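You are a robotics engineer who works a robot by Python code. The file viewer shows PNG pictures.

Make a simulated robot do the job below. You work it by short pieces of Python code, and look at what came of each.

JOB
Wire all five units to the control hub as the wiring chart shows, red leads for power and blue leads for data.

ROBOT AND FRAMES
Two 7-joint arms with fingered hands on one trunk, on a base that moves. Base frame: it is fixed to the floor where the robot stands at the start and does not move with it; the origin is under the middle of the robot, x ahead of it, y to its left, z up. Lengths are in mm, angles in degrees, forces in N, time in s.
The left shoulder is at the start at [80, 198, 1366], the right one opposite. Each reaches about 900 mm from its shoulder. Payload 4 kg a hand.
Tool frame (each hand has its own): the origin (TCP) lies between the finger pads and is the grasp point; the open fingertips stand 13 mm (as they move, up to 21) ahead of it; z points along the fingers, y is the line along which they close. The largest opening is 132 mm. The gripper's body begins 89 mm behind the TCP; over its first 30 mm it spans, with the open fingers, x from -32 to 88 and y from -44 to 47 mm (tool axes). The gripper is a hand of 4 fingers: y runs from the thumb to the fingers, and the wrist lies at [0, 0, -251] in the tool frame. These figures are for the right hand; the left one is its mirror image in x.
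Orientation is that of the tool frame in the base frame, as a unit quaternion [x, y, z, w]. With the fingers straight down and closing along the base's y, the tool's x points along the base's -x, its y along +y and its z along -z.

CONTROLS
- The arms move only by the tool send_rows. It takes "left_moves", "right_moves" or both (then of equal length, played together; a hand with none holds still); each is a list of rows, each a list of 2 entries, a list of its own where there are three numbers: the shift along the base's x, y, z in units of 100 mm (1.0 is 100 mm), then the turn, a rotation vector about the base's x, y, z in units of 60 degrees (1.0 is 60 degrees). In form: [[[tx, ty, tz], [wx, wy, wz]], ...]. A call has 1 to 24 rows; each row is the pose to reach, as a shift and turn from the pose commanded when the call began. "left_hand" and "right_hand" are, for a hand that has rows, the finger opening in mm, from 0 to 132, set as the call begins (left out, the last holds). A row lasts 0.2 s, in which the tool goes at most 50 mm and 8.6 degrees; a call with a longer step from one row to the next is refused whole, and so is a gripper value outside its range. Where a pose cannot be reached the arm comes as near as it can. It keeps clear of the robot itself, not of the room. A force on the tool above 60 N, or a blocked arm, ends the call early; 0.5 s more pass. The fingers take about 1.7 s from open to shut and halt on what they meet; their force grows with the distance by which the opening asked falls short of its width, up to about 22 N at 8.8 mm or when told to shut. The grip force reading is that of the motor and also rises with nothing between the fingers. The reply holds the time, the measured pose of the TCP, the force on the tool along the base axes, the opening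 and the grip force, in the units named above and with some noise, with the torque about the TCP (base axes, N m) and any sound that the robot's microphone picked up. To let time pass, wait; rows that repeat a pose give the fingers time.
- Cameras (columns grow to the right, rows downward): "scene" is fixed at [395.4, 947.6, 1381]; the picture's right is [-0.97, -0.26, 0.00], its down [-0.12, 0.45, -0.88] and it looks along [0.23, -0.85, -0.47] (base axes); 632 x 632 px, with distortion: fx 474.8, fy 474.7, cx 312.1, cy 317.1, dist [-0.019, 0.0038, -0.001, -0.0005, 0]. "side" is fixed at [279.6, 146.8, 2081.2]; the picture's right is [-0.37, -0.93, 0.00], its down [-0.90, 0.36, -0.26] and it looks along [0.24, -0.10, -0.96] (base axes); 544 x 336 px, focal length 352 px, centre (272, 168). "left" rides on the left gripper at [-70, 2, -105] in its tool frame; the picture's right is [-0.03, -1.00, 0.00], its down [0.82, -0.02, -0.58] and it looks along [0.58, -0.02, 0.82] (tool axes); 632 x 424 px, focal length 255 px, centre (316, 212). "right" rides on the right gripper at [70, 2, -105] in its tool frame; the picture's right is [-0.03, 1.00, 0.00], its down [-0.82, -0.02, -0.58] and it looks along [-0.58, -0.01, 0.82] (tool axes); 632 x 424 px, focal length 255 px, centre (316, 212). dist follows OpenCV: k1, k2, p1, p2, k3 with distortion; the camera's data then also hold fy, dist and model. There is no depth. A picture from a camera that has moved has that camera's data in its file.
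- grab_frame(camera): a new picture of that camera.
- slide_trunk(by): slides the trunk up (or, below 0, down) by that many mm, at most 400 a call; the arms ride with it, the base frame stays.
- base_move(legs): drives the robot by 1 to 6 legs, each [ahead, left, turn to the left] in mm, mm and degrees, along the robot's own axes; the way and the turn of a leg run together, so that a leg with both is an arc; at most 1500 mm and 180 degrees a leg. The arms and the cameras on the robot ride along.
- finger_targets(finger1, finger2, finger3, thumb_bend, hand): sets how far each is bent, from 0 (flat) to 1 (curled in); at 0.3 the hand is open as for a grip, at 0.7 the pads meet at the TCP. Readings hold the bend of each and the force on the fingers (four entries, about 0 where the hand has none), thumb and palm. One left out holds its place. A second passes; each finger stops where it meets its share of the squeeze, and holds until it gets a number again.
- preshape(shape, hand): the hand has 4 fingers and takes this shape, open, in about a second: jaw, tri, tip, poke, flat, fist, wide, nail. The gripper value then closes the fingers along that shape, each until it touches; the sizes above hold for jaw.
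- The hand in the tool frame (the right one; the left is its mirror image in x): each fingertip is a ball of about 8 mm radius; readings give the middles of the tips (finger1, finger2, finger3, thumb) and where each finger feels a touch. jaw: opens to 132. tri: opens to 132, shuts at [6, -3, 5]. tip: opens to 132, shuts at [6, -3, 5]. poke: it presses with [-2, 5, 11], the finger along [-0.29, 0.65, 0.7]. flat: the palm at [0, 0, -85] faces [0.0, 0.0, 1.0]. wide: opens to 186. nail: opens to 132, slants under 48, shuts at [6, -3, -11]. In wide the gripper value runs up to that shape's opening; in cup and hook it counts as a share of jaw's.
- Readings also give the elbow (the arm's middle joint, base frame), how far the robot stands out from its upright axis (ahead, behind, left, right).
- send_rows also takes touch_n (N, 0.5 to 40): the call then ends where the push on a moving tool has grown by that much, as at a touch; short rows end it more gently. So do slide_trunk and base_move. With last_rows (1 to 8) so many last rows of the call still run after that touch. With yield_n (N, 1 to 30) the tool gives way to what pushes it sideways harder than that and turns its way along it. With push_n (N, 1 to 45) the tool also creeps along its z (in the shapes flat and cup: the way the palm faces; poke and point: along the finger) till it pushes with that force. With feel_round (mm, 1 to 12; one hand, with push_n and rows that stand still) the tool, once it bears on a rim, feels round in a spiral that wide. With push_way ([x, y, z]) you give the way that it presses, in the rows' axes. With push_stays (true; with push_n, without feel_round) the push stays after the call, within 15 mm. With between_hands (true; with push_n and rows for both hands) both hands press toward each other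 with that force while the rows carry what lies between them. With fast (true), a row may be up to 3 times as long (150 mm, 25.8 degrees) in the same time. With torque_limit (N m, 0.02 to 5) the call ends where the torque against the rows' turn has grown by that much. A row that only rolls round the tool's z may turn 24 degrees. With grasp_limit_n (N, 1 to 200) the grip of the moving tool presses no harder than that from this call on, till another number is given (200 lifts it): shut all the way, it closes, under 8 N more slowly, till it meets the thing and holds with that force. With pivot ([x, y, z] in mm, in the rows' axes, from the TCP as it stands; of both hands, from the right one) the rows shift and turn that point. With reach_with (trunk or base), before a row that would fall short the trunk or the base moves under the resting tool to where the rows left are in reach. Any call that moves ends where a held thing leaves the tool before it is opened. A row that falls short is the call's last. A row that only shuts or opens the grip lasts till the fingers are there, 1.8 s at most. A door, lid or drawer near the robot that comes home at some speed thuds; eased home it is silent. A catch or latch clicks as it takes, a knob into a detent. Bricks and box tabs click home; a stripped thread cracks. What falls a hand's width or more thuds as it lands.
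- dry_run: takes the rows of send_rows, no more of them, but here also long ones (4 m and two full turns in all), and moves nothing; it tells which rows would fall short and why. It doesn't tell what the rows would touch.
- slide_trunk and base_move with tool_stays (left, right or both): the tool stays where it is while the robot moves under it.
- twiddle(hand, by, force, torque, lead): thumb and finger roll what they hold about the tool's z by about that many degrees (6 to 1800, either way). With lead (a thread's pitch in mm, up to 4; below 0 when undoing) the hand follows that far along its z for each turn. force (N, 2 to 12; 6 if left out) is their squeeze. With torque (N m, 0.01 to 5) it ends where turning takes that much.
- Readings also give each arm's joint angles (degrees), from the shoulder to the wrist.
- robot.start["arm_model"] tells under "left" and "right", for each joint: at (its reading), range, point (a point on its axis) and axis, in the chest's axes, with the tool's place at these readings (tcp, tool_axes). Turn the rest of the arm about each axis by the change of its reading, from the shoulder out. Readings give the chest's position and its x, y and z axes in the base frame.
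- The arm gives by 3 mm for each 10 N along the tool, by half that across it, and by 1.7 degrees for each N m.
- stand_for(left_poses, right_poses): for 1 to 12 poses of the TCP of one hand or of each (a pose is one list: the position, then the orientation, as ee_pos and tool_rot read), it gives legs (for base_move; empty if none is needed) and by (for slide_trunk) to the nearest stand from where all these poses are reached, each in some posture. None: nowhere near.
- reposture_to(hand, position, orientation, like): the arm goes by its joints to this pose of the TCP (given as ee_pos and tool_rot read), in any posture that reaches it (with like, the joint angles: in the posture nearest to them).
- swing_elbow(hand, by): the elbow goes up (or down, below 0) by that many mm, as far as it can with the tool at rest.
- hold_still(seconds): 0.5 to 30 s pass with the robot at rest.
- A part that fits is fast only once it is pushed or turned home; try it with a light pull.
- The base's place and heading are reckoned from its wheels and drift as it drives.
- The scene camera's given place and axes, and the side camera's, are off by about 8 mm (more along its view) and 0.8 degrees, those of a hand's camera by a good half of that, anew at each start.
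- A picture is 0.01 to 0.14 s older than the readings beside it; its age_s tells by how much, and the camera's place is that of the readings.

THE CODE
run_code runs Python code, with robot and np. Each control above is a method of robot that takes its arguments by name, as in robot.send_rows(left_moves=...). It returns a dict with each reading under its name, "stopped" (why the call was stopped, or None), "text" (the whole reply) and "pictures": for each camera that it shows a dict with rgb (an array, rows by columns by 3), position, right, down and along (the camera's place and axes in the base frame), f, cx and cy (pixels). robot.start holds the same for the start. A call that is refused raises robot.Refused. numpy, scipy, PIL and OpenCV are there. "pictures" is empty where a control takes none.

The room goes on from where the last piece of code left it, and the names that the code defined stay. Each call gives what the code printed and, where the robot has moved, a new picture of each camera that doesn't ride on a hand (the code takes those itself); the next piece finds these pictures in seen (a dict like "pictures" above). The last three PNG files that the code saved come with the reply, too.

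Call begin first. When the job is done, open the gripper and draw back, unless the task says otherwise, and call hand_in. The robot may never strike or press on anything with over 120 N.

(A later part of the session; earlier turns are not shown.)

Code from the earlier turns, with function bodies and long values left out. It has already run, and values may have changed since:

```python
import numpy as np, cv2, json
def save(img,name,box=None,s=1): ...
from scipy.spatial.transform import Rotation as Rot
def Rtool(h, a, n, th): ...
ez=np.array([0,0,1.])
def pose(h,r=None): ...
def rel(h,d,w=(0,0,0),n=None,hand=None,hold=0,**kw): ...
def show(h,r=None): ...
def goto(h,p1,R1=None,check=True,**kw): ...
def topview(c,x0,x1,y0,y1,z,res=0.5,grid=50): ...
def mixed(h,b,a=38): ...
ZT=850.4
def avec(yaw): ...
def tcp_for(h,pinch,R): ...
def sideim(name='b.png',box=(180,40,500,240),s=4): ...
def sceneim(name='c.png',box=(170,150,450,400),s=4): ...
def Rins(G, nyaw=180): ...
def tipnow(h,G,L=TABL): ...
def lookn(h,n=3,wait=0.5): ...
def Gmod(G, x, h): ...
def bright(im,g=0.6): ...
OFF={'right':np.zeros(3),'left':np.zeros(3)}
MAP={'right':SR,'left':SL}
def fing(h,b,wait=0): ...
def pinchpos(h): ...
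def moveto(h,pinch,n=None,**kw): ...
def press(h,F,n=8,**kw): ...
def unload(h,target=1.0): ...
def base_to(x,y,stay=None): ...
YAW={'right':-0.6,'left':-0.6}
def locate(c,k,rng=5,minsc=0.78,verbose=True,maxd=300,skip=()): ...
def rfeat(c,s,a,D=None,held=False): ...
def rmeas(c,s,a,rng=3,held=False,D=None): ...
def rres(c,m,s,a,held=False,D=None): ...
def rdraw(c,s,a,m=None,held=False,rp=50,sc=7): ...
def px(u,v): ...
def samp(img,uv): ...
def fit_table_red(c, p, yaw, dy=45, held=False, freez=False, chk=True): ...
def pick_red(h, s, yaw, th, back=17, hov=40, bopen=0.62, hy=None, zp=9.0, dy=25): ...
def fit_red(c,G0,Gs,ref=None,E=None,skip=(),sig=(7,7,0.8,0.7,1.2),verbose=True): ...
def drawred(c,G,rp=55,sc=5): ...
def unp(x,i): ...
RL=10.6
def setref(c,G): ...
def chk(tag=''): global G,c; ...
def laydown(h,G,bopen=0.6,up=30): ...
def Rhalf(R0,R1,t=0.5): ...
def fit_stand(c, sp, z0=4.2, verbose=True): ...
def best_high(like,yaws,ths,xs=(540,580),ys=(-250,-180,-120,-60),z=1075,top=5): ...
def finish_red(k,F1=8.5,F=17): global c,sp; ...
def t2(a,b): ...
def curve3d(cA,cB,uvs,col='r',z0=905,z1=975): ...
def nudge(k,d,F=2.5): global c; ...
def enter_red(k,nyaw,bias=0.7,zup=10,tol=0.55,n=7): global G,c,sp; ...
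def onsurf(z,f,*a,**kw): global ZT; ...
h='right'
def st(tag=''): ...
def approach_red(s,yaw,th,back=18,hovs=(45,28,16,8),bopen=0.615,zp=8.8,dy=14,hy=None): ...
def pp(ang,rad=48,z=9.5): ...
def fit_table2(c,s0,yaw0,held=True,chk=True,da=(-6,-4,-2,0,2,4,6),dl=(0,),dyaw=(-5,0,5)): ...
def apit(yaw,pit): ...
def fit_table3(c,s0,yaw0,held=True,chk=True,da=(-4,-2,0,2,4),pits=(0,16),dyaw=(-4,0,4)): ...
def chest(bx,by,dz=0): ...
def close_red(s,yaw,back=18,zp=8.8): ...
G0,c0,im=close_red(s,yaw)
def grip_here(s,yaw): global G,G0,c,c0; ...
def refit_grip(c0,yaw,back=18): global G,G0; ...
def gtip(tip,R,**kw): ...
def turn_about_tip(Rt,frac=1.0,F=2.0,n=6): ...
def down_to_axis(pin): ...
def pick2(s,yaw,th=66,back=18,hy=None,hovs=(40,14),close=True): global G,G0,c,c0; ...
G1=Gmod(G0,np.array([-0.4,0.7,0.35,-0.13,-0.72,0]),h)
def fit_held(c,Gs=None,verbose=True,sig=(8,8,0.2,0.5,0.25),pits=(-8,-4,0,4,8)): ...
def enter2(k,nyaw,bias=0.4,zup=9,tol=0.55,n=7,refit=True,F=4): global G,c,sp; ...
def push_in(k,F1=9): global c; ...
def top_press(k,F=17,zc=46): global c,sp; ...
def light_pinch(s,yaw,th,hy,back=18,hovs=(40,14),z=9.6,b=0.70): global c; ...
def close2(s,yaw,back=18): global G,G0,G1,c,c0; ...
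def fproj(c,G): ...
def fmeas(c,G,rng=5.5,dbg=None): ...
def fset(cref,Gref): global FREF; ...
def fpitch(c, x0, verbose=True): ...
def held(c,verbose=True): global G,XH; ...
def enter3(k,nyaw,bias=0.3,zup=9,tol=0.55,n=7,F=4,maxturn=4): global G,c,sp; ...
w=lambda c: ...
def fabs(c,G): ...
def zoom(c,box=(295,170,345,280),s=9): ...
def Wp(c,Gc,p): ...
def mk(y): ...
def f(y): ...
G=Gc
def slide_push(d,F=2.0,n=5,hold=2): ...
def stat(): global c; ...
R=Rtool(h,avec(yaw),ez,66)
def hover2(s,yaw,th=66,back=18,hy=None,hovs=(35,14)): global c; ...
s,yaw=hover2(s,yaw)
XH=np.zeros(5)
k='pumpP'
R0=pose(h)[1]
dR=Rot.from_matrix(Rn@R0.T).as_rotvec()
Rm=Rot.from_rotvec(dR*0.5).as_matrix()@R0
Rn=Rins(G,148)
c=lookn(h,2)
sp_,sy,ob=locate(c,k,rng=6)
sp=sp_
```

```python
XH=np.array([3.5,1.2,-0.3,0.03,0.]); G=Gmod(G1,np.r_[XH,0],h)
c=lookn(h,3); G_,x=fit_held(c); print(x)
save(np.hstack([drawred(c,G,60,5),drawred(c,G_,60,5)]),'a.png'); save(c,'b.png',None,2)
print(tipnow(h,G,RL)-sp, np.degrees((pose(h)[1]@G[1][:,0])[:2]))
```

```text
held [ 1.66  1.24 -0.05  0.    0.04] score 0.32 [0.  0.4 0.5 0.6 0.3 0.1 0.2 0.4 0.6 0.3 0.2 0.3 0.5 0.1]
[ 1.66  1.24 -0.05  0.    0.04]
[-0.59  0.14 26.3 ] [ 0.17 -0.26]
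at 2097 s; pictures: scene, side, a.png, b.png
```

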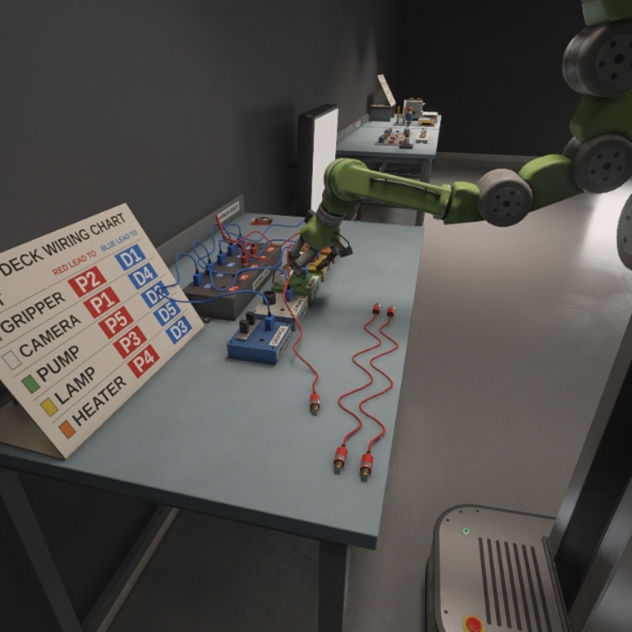

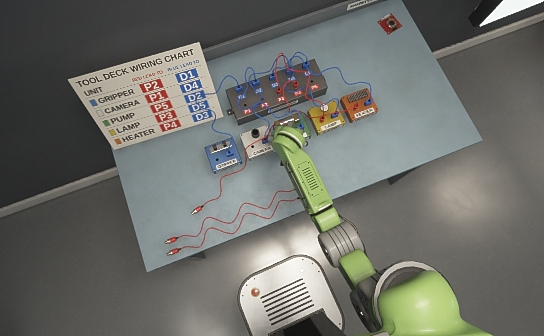

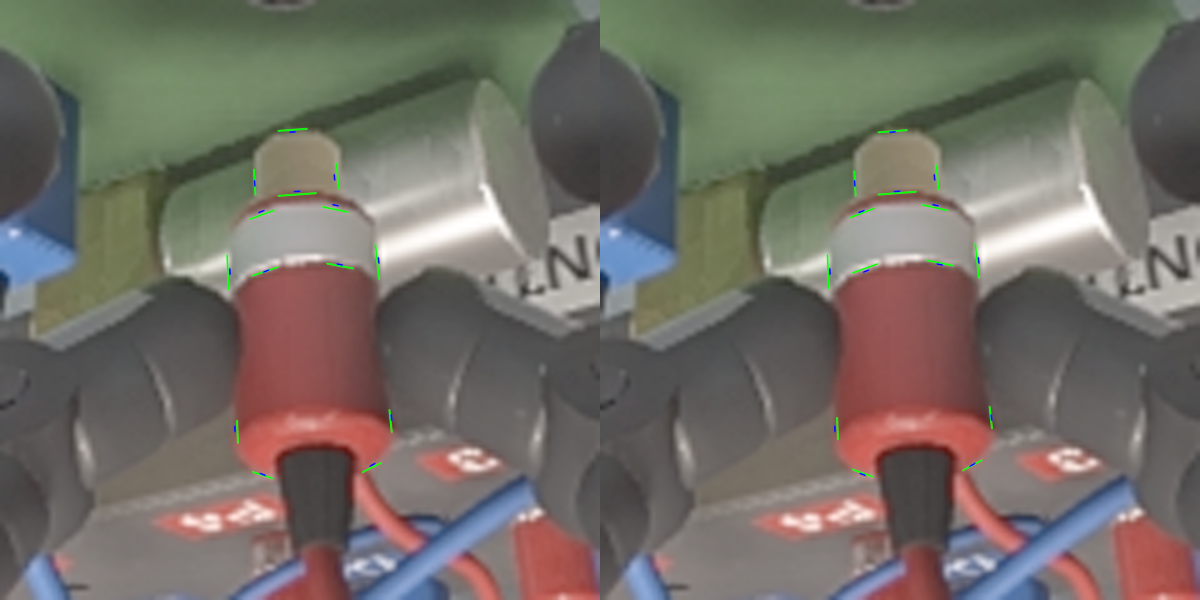

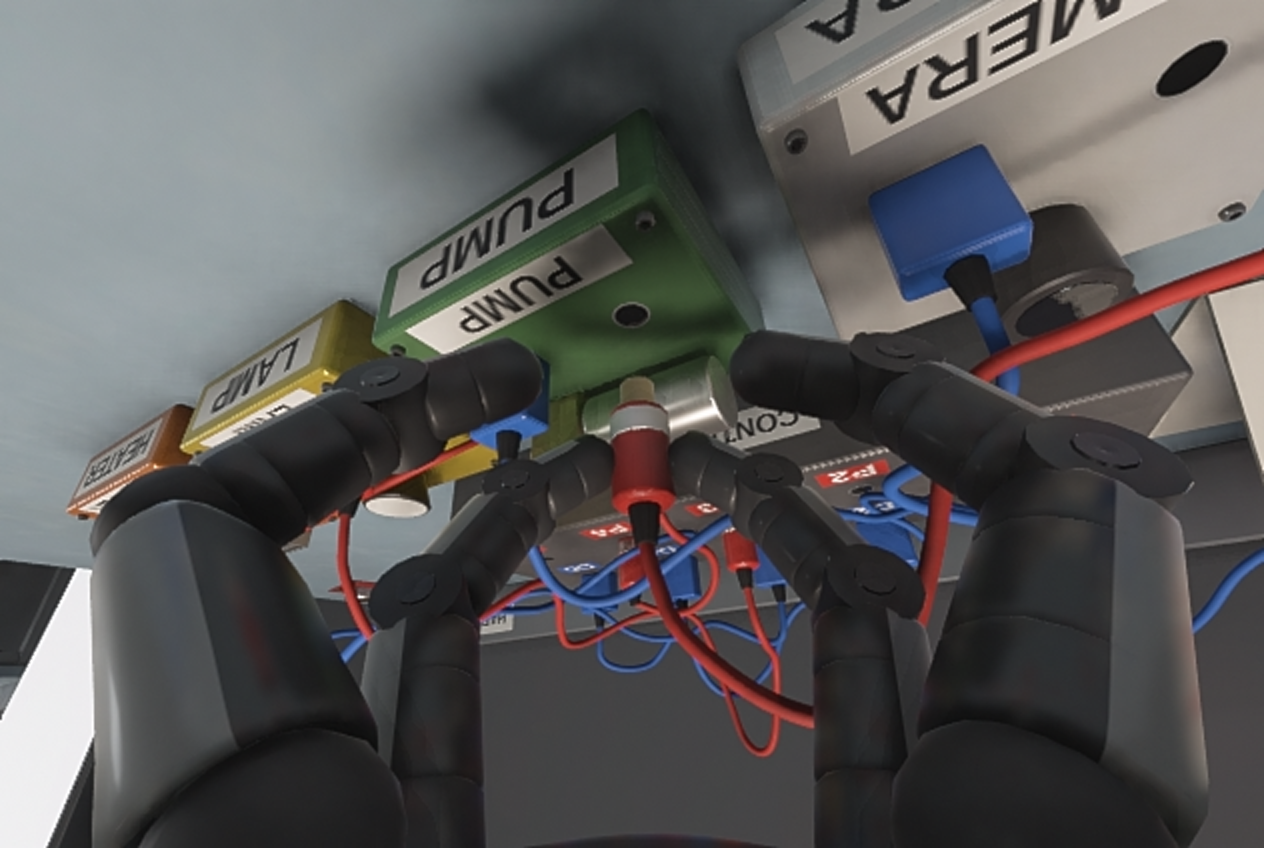

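```python
e=enter2(k,148)
save(stat(),'a.png')
```

```text
err [ 0.4 -0.5 26.2] lean [ 1.8 -1.3] [1.6 1.2] ['P2', 'pumpP', 'P5', 'pumpL1', 'LP2', 'LP4']
  err [-0.4  0.6  8.2] lean [0.3 0. ] [5.4 0.6] ['P2', 'P5', 'LP2', 'LP3', 'LP4']
  err [-0.3  0.4  8.7] lean [-1.1  1.2] [9.3 0.6] ['P2', 'P5', 'LP2', 'LP3', 'LP4']
  err [-1.   0.8  8.6] lean [-2.7  2.2] [9.1 0.6] ['P2', 'P5', 'LP2', 'LP3', 'LP4']
  err [-1.5  0.2  8.1] lean [-4.3  3.2] [9.3 0.7] ['P2', 'P5', 'LP2', 'LP3', 'LP4']
  err [-0.5  0.1  8.6] lean [-3.9  3. ] [8.2 0.6] ['P2', 'P5', 'LP2', 'LP3', 'LP4']
  err [-0.2  0.   8.6] lean [-3.6  2.8] [8.3 0.6] ['P2', 'P5', 'LP2', 'LP3', 'LP4']
  press 4 None ['stops so far: 1']
  tip-sock [ 0.54  0.32 -0.57] F [-1.06, 0.02, 4.02] ff [0.0, 7.3, 7.5, 0.0, 0.0, 0.0] n 3
pinch [ 1.1 -0.9 25.2] [0.0, 7.4, 7.4, 0.0] [-0.13, -0.32, 3.74] [[-18.5, 14.1, 4.7], [-17.7, -12.8, 4.4]]
at 2108 s; pictures: scene, side, b.png, a.png
```

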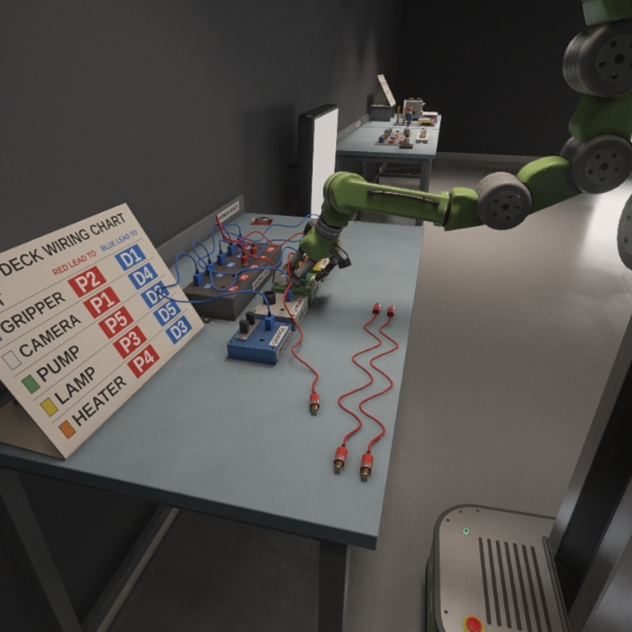

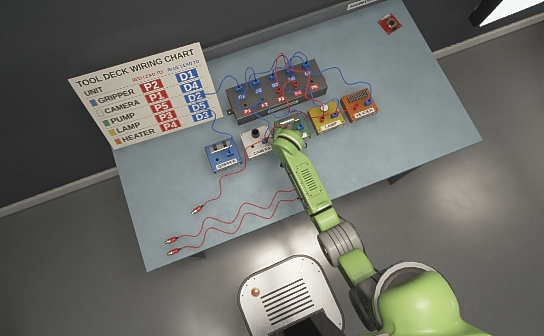

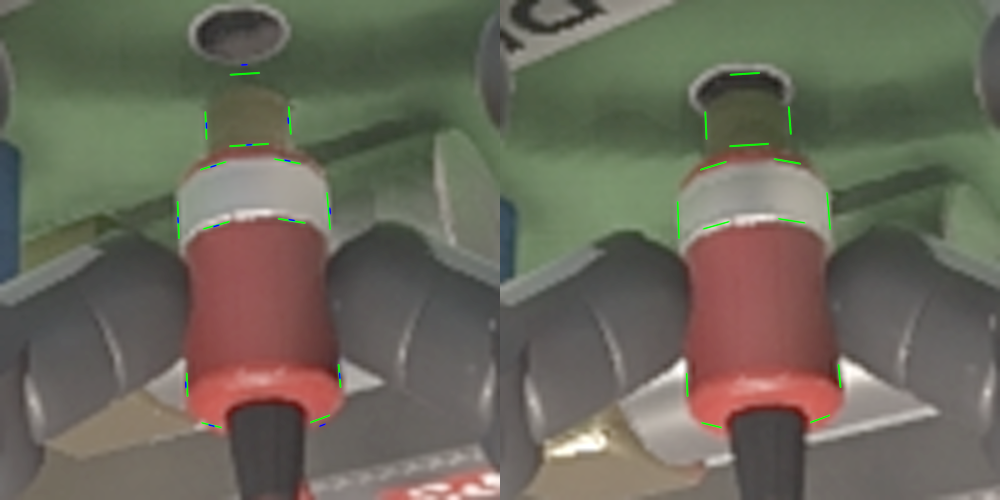

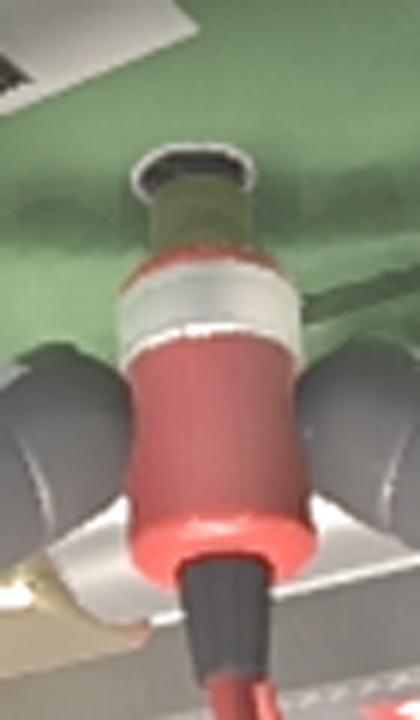

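```python
unload(h); rel(h,[0,0,5],n=2)
XH=np.array([2.0,0.9,-0.2,0.03,0.]); G=Gmod(G1,np.r_[XH,0],h)
c=lookn(h,2); print(tipnow(h,G,RL)-sp); c.pop('m',None); save(drawred(c,G,50,6),'a.png')
e=enter2(k,148,bias=0.3,refit=False)
save(stat(),'c.png')
```

```text
[ 3.8  -1.84  3.76]
  err [ 3.5 -1.7  4.4] lean [ 1.5 -0.9]  ['P2', 'pumpP', 'P5', 'LP2', 'LP3', 'LP4']
  err [-0.5 -0.3  8.9] lean [ 1.5 -0.9]  ['P2', 'P5', 'LP2', 'LP3', 'LP4']
  err [-0.3 -0.2  8.9] lean [ 1.5 -0.9]  ['P2', 'P5', 'LP2', 'LP3', 'LP4']
  err [0.4 0.7 9.1] lean [ 1.5 -0.9]  ['P2', 'P5', 'LP2', 'LP3', 'LP4']
  err [ 0.2 -0.   8.6] lean [ 1.5 -0.9]  ['P2', 'P5', 'LP2', 'LP3', 'LP4']
  err [0.3 0.2 8.6] lean [ 1.5 -0.9]  ['P2', 'P5', 'LP2', 'LP3', 'LP4']
  err [-1.1  0.1  9.1] lean [ 1.5 -0.9]  ['P2', 'P5', 'LP2', 'LP3', 'LP4']
  press 4 None ['stops so far: 1']
  tip-sock [-0.3  -0.01 -3.86] F [-0.39, 0.35, 3.95] ff [0.1, 7.4, 7.5, 0.0, 0.1, 0.0] n 3
pinch [-2.   0.1 23.5] [0.1, 7.3, 7.6, 0.0] [-0.77, 0.0, 3.74] [[-18.5, 14.1, 4.7], [-18.2, -13.0, 3.7]]
at 2122 s; pictures: scene, side, a.png, b.png, c.png
```

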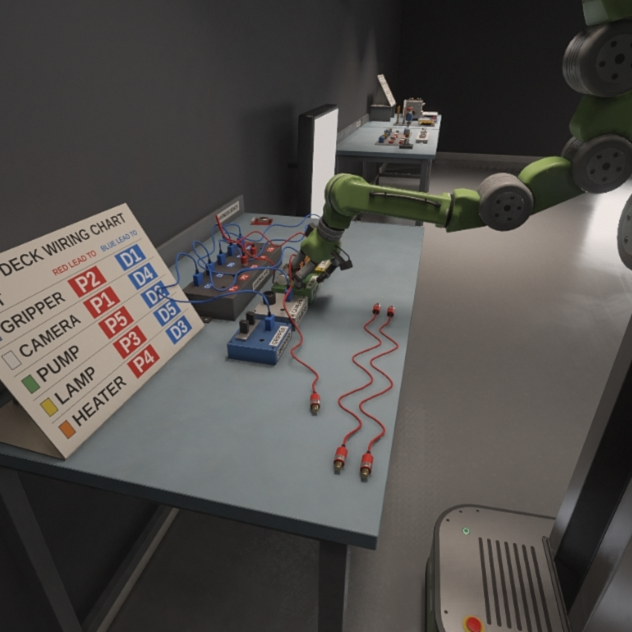

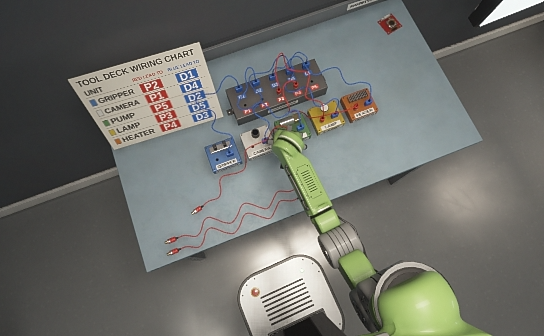

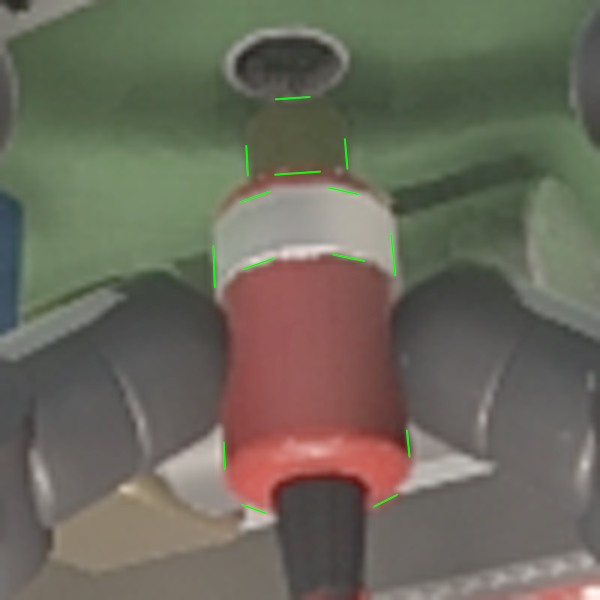

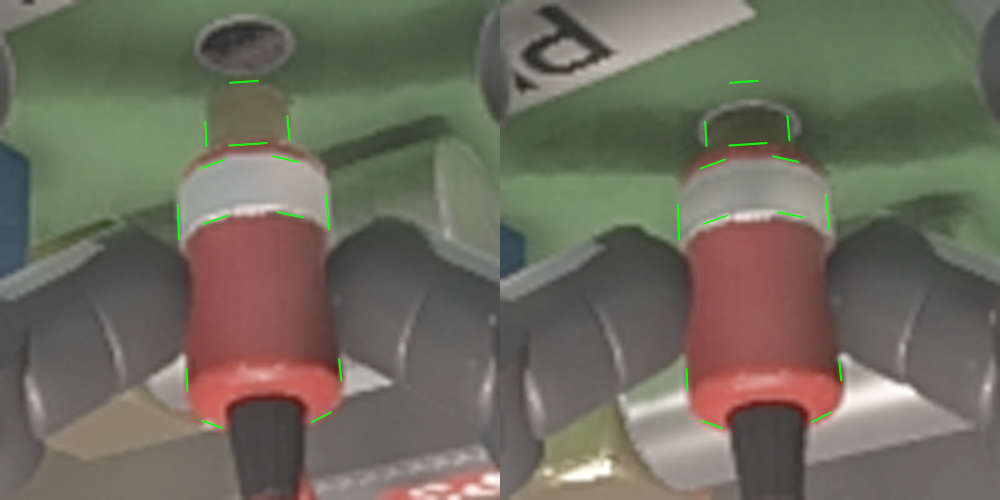

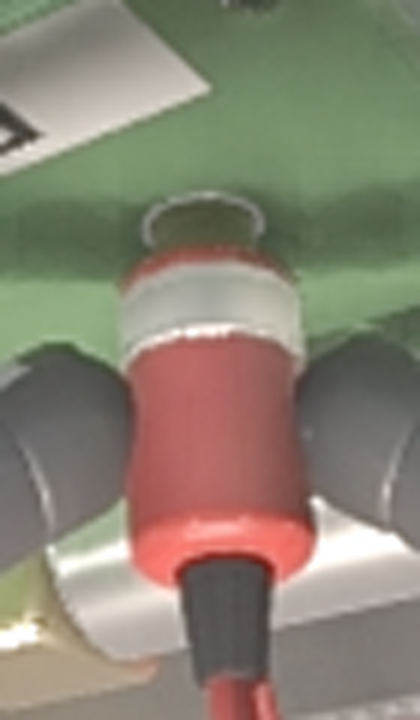

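```python
e,im=push_in(k); save(im,'b.png')
if e[2]<-5:
    unload(h); fing(h,0.66); fing(h,0.62,0.5); moveto(h,sp+[0,0,46]); c=lookn(h,2); save(c,'c.png',None,2); show(h)
```

```text
press 9 None ['stops so far: 1']
  tip-sock [-0.42 -0.   -6.8 ] F [-0.99, -0.55, 8.11] ff [0.0, 8.5, 9.1, 0.0, 0.1, 0.1] n 3
right [667.0, -80.2, 925.5] F [-0.3, -0.3, 0.1] open 38.6 ff [0.0, 0.1, 0.0, 0.1, 0.1, 0.0] q [-2.5, -9.6, 60.9, 48.4, 13.9, -91.3, -27.7] elb [260.1, -42.3, 1138.3] ['stops so far: 1']
at 2131 s; pictures: scene, side, b.png, c.png
```

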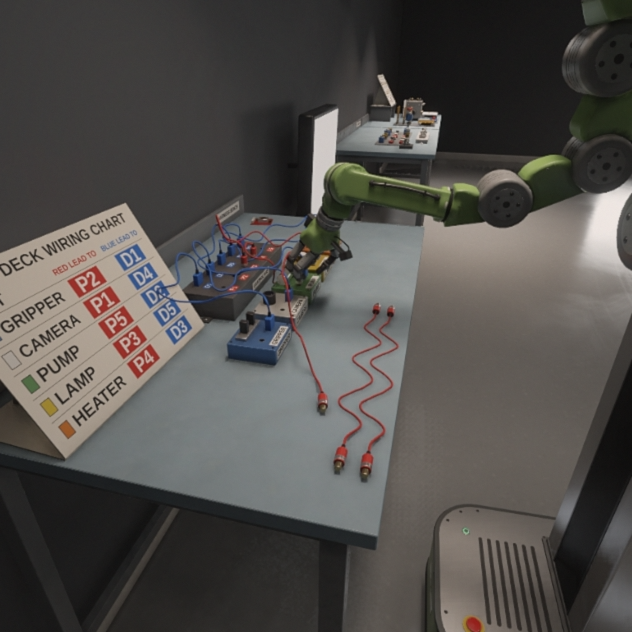

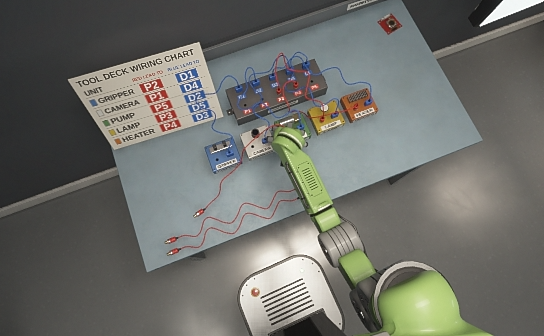

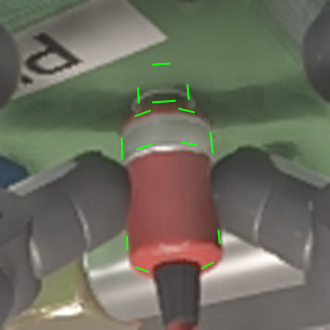

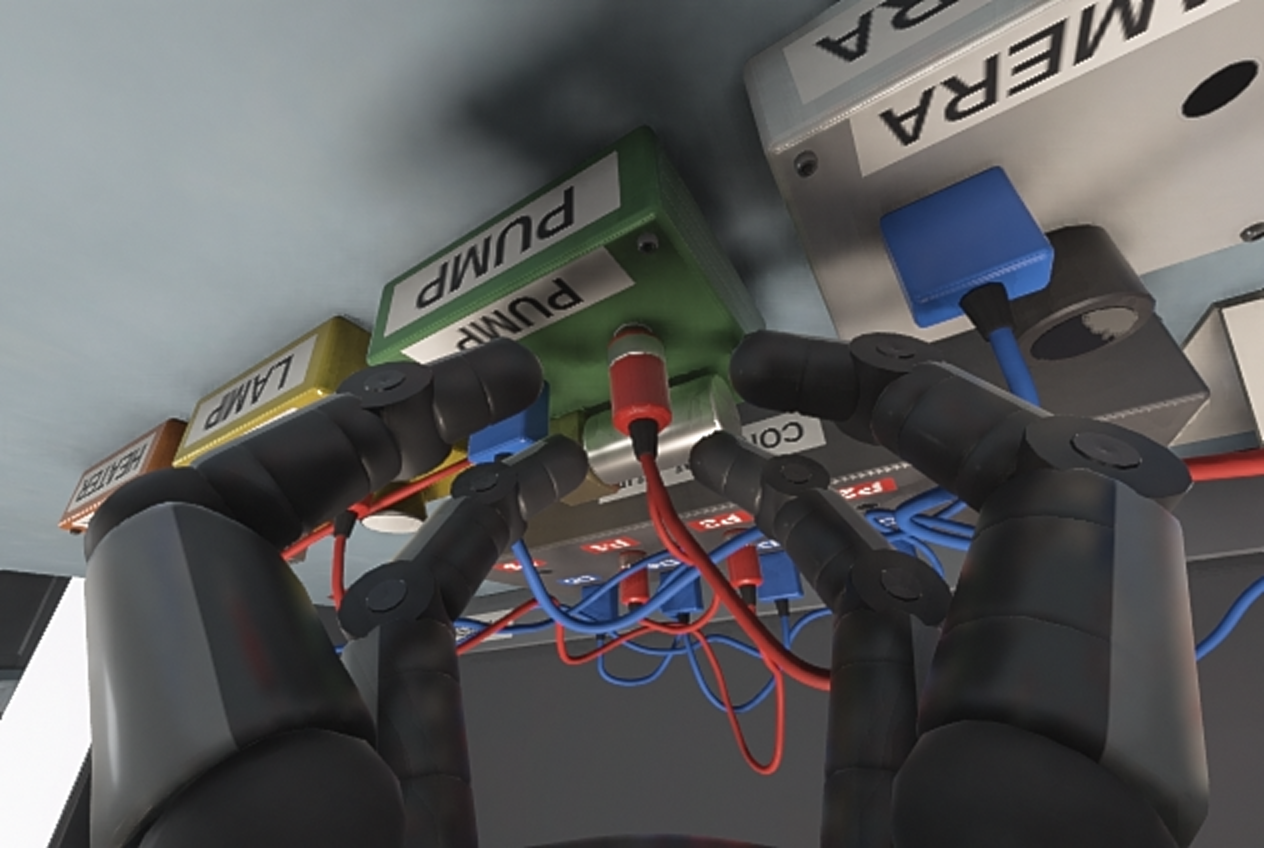

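```python
ok=top_press(k)
```

```text
standing [0.4 0.6 4.2] res [-0.1 -0.6 -0.   1.2 -1.1  0.6  0.2  0.1  0.1 -0.   0. ]
  stand [0.45 0.6  4.18]
  over top [-1.19 -1.04 44.3 ]
  over top [-0.49 -0.74 45.1 ]
  press 5 stopped in row 2 (right hand): the held thing left the tool; the commanded pose is now the measured one ['stops so far: 1', 'stopped in row 2 (right hand): the held thing left the tool; the commanded pose is now the measured one']
  pinch [-0.19 -0.84 45.5 ]
  press 17 None ['heard: snap', 'stops so far: 1']
  pinch [ 2.15 -0.59 33.6 ] [0.0, 6.7, 10.0, 0.0, 0.0, 0.1] [1.36, -2.07, 15.33]
  standing [-0.8  0.3  1.1] res [-0.1 -1.6  0.   0.8 -0.4  0.4  0.3 -0.3  0.3 -0.  -0.3]
seated True
at 2150 s; pictures: scene, side, a.png
```

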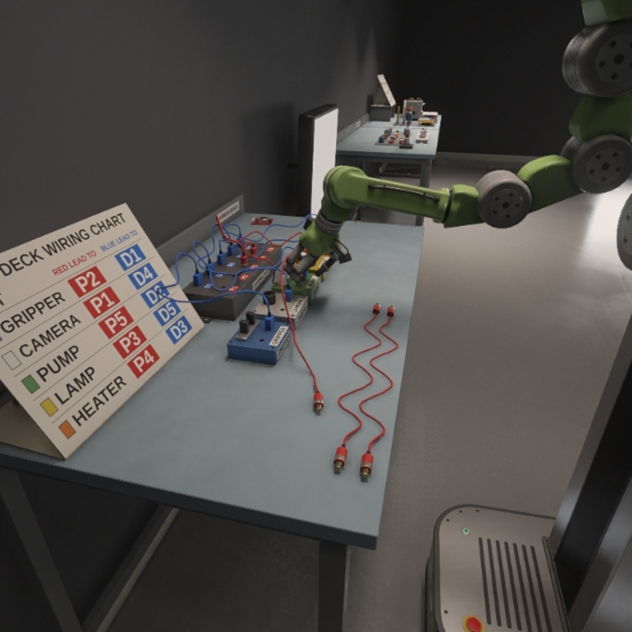

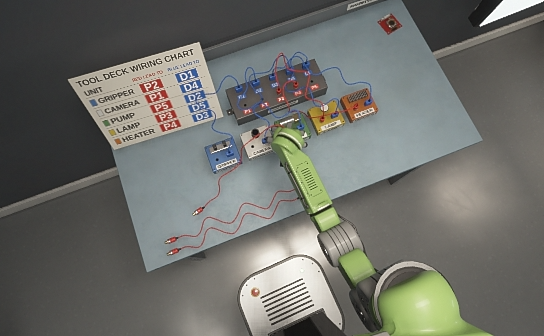

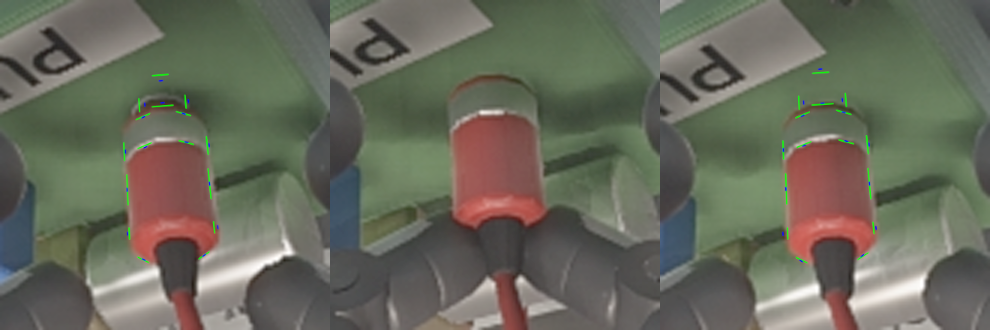

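```python
rel(h,14*avec(160)+[0,0,8],n=3,touch_n=2); r=rel(h,[-75,-15,10],n=8,touch_n=2); c=lookn(h,1); save(c,'a.png',None,1.5); sideim(); sceneim('c.png',(170,180,450,490),3); show(h)
```

```text
right [580.3, -88.8, 936.9] F [-0.3, 0.6, -0.1] open 39.1 ff [0.1, 0.1, 0.0, 0.1, 0.1, 0.1] q [-1.7, -32.7, 70.7, 65.4, 16.2, -95.8, -27.4] elb [174.5, -47.1, 1128.3] ['stops so far: 1']
at 2156 s; pictures: scene, side, a.png, b.png, c.png
```

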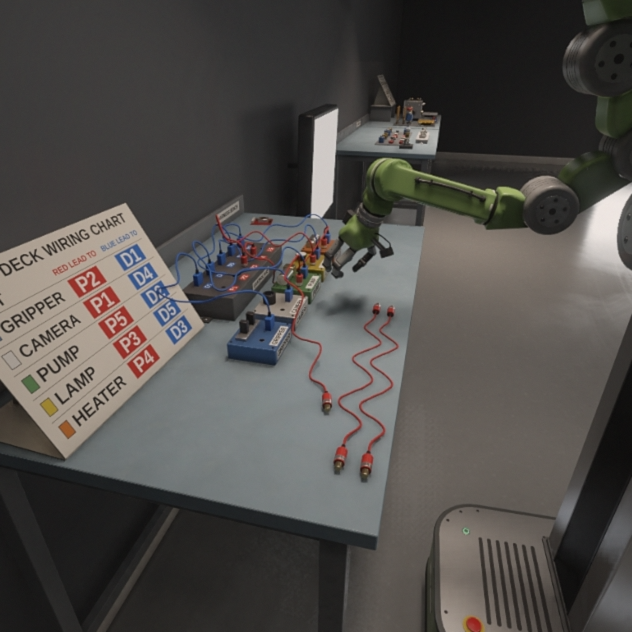

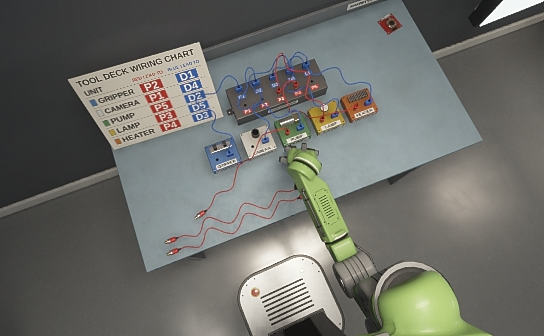

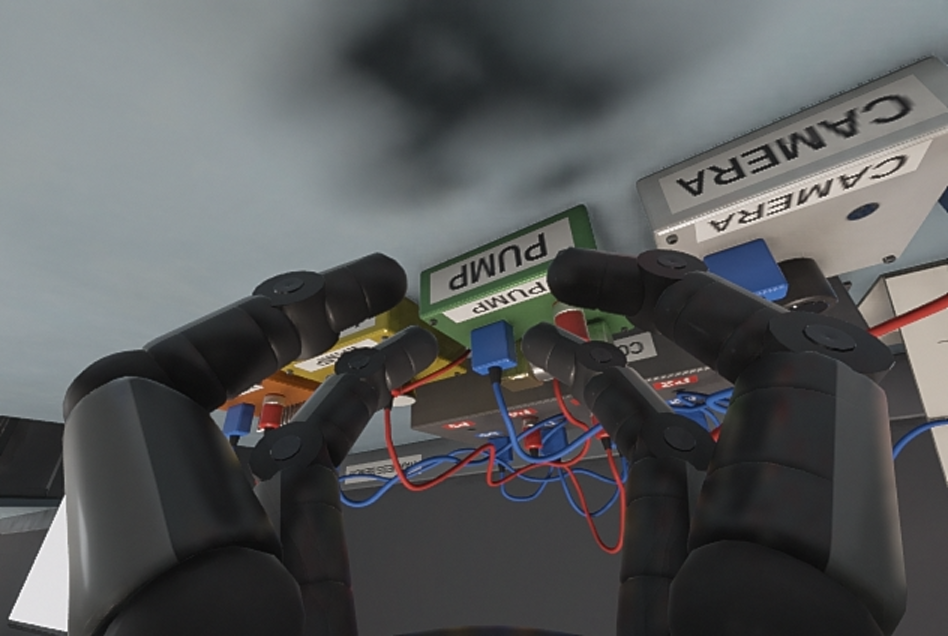

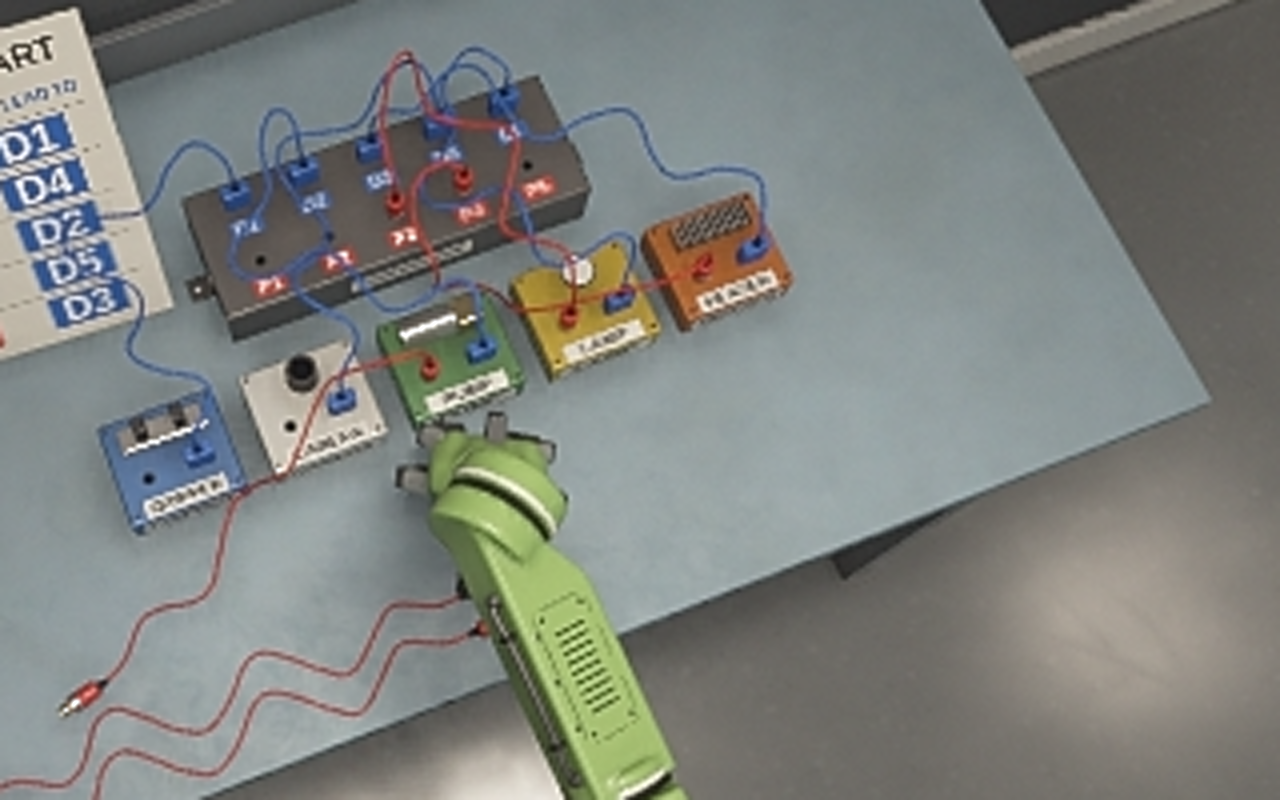

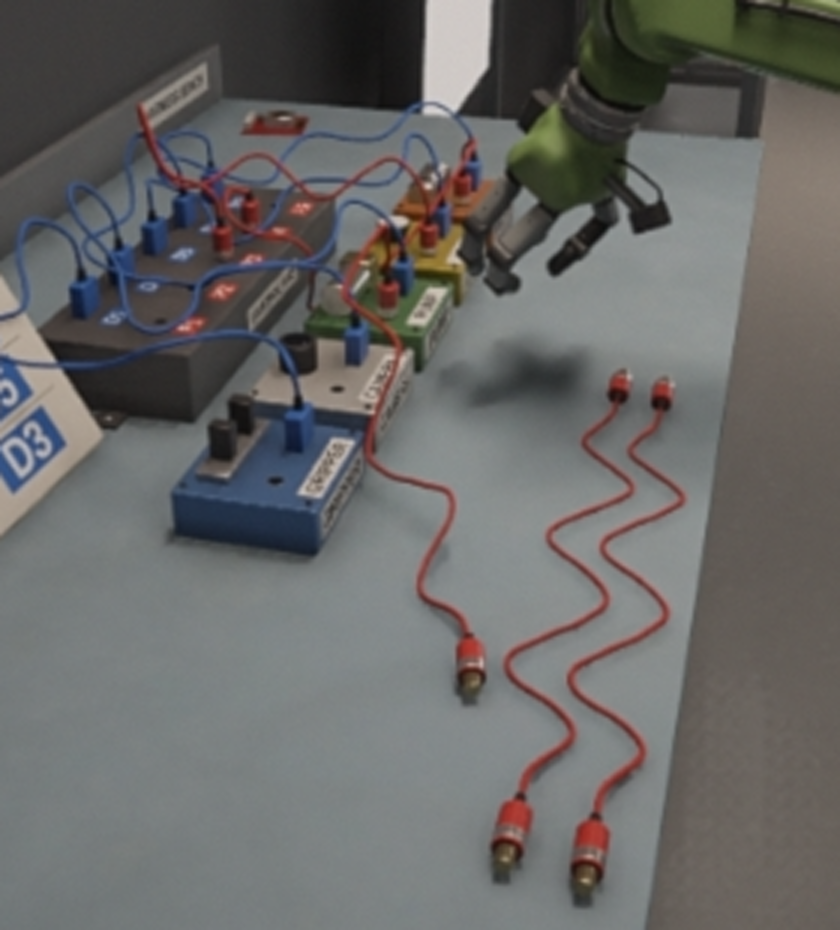

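```python
import linecache
ks=[k_ for k_ in linecache.cache if not k_.endswith('.py') or 'piece' in k_ or 'code' in k_]
print(len(ks), ks[-5:], enter2.__code__.co_filename)
```

```text
289 ['code284', 'code285', 'code286', 'code287', 'code288'] code247
at 2156 s; pictures: none, as the robot has not moved
```

```python
R=Rtool(h,avec(148),ez,-5); goto(h,tcp_for(h,[560,-70,1010],R),R,step=20)
base_to(55,300)
R=Rtool(h,avec(115),ez,25); goto(h,tcp_for(h,[545,200,990],R),R)
R=Rtool(h,avec(100),ez,45); goto(h,tcp_for(h,[540,295,950],R),R); c=lookn(h,2); show(h)
save(bright(topview(c,440,640,220,440,ZT+5,res=0.25,grid=20)),'a.png'); save(bright(c['rgb']),'b.png',s=1.5)
```

```text
base [52.6, 297.9, -0.1] None ['stops so far: 1']
right [538.3, 303.8, 967.1] F [0.7, -0.1, 0.0] open 39.1 ff [0.0, 0.0, 0.1, 0.2, 0.1, 0.1] q [-4.0, -14.4, 80.2, 26.6, 85.1, -118.5, 36.8] elb [261.0, 110.0, 1169.7] ['stops so far: 1']
at 2164 s; pictures: scene, side, a.png, b.png
```

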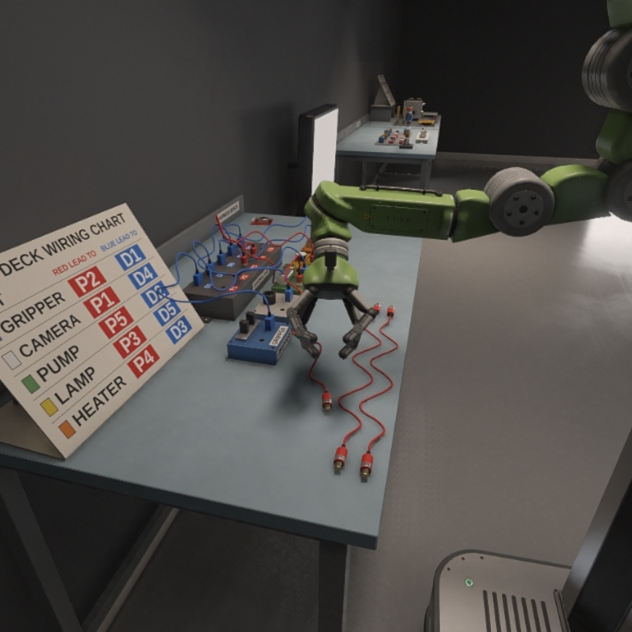

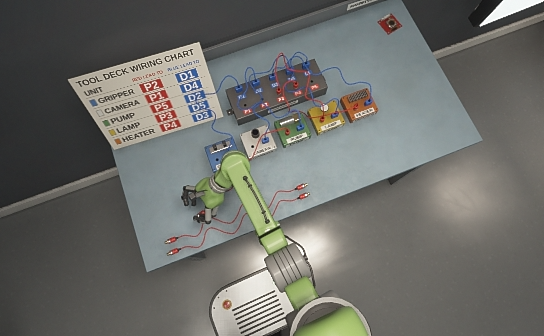

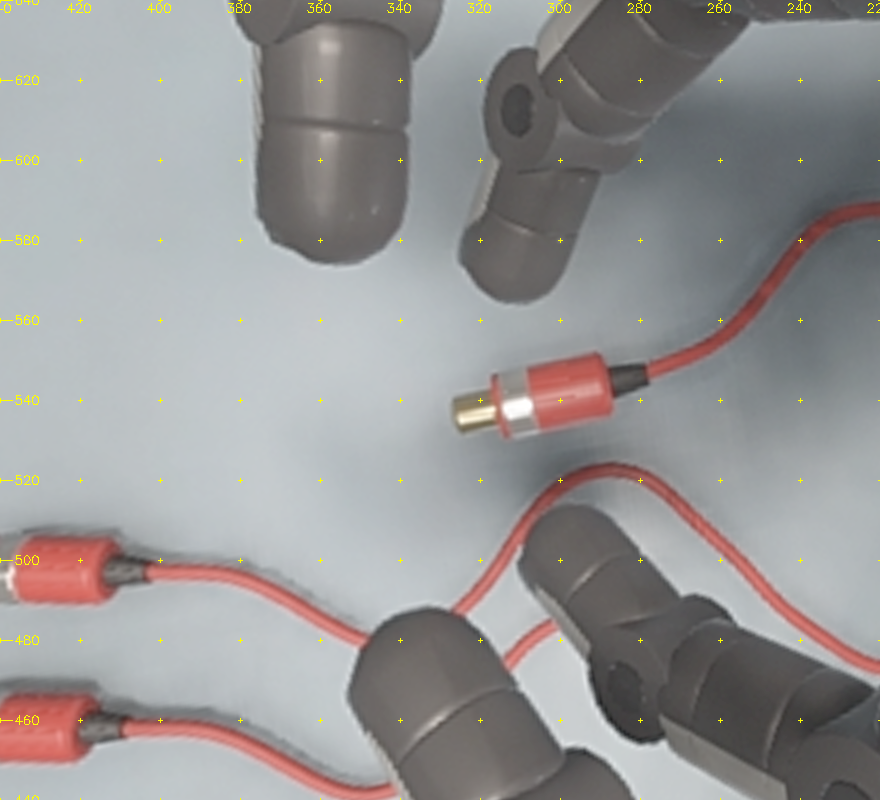

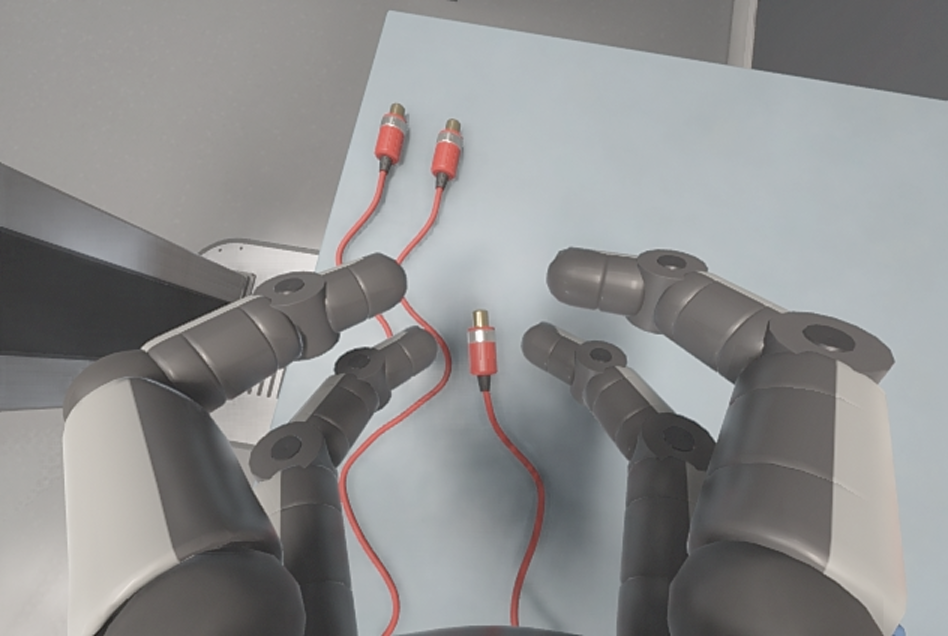

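```python
s,yaw,im=fit_table_red(c,[542,302],99,dy=15,chk=False)
s,yaw=light_pinch(s,yaw,66,97,back=12,z=12.6)
c=lookn(h,1); i1=bright(c['rgb'])
rel(h,[26,4,0],n=8); fing(h,0.66); fing(h,0.62,0.5); c=lookn(h,2)
s,yaw,pit,im=fit_table3(c,pinchpos(h)+12*avec(yaw),yaw,pits=(0,17),da=(-4,-2,0,2,4),dyaw=(-4,0,4),chk=False)
save(np.vstack([i1,bright(c['rgb'])]),'b.png',s=1.3); save(im,'c.png')
```

```text
red [538.33 314.86 858.4 ] yaw 102.1 med 0.13 bad 1
red [538.8 316.  858.4] yaw 102.2 pitch 0 score 0.23 bad 0
red [538.  315.8 858.4] yaw 102.4 pitch 0 score 0.2 bad 0
pinch height 12.2 ff [0.0, 0.0] off xy [0.51 0.41]
red [538.3 316.5 858.4] yaw 102.3 pitch 0 score 0.2 bad 1
err [ 0.16 -0.21  4.21]
[0.0, 4.8, 4.4, 0.1, 0.0, 0.0] [[-17.7, 13.9, 7.7], [-18.5, -13.9, 7.2]]
red [566.1 322.2 858.4] yaw 101.9 pitch 0 score 0.32 bad 2
at 2180 s; pictures: scene, side, a.png, b.png, c.png
```

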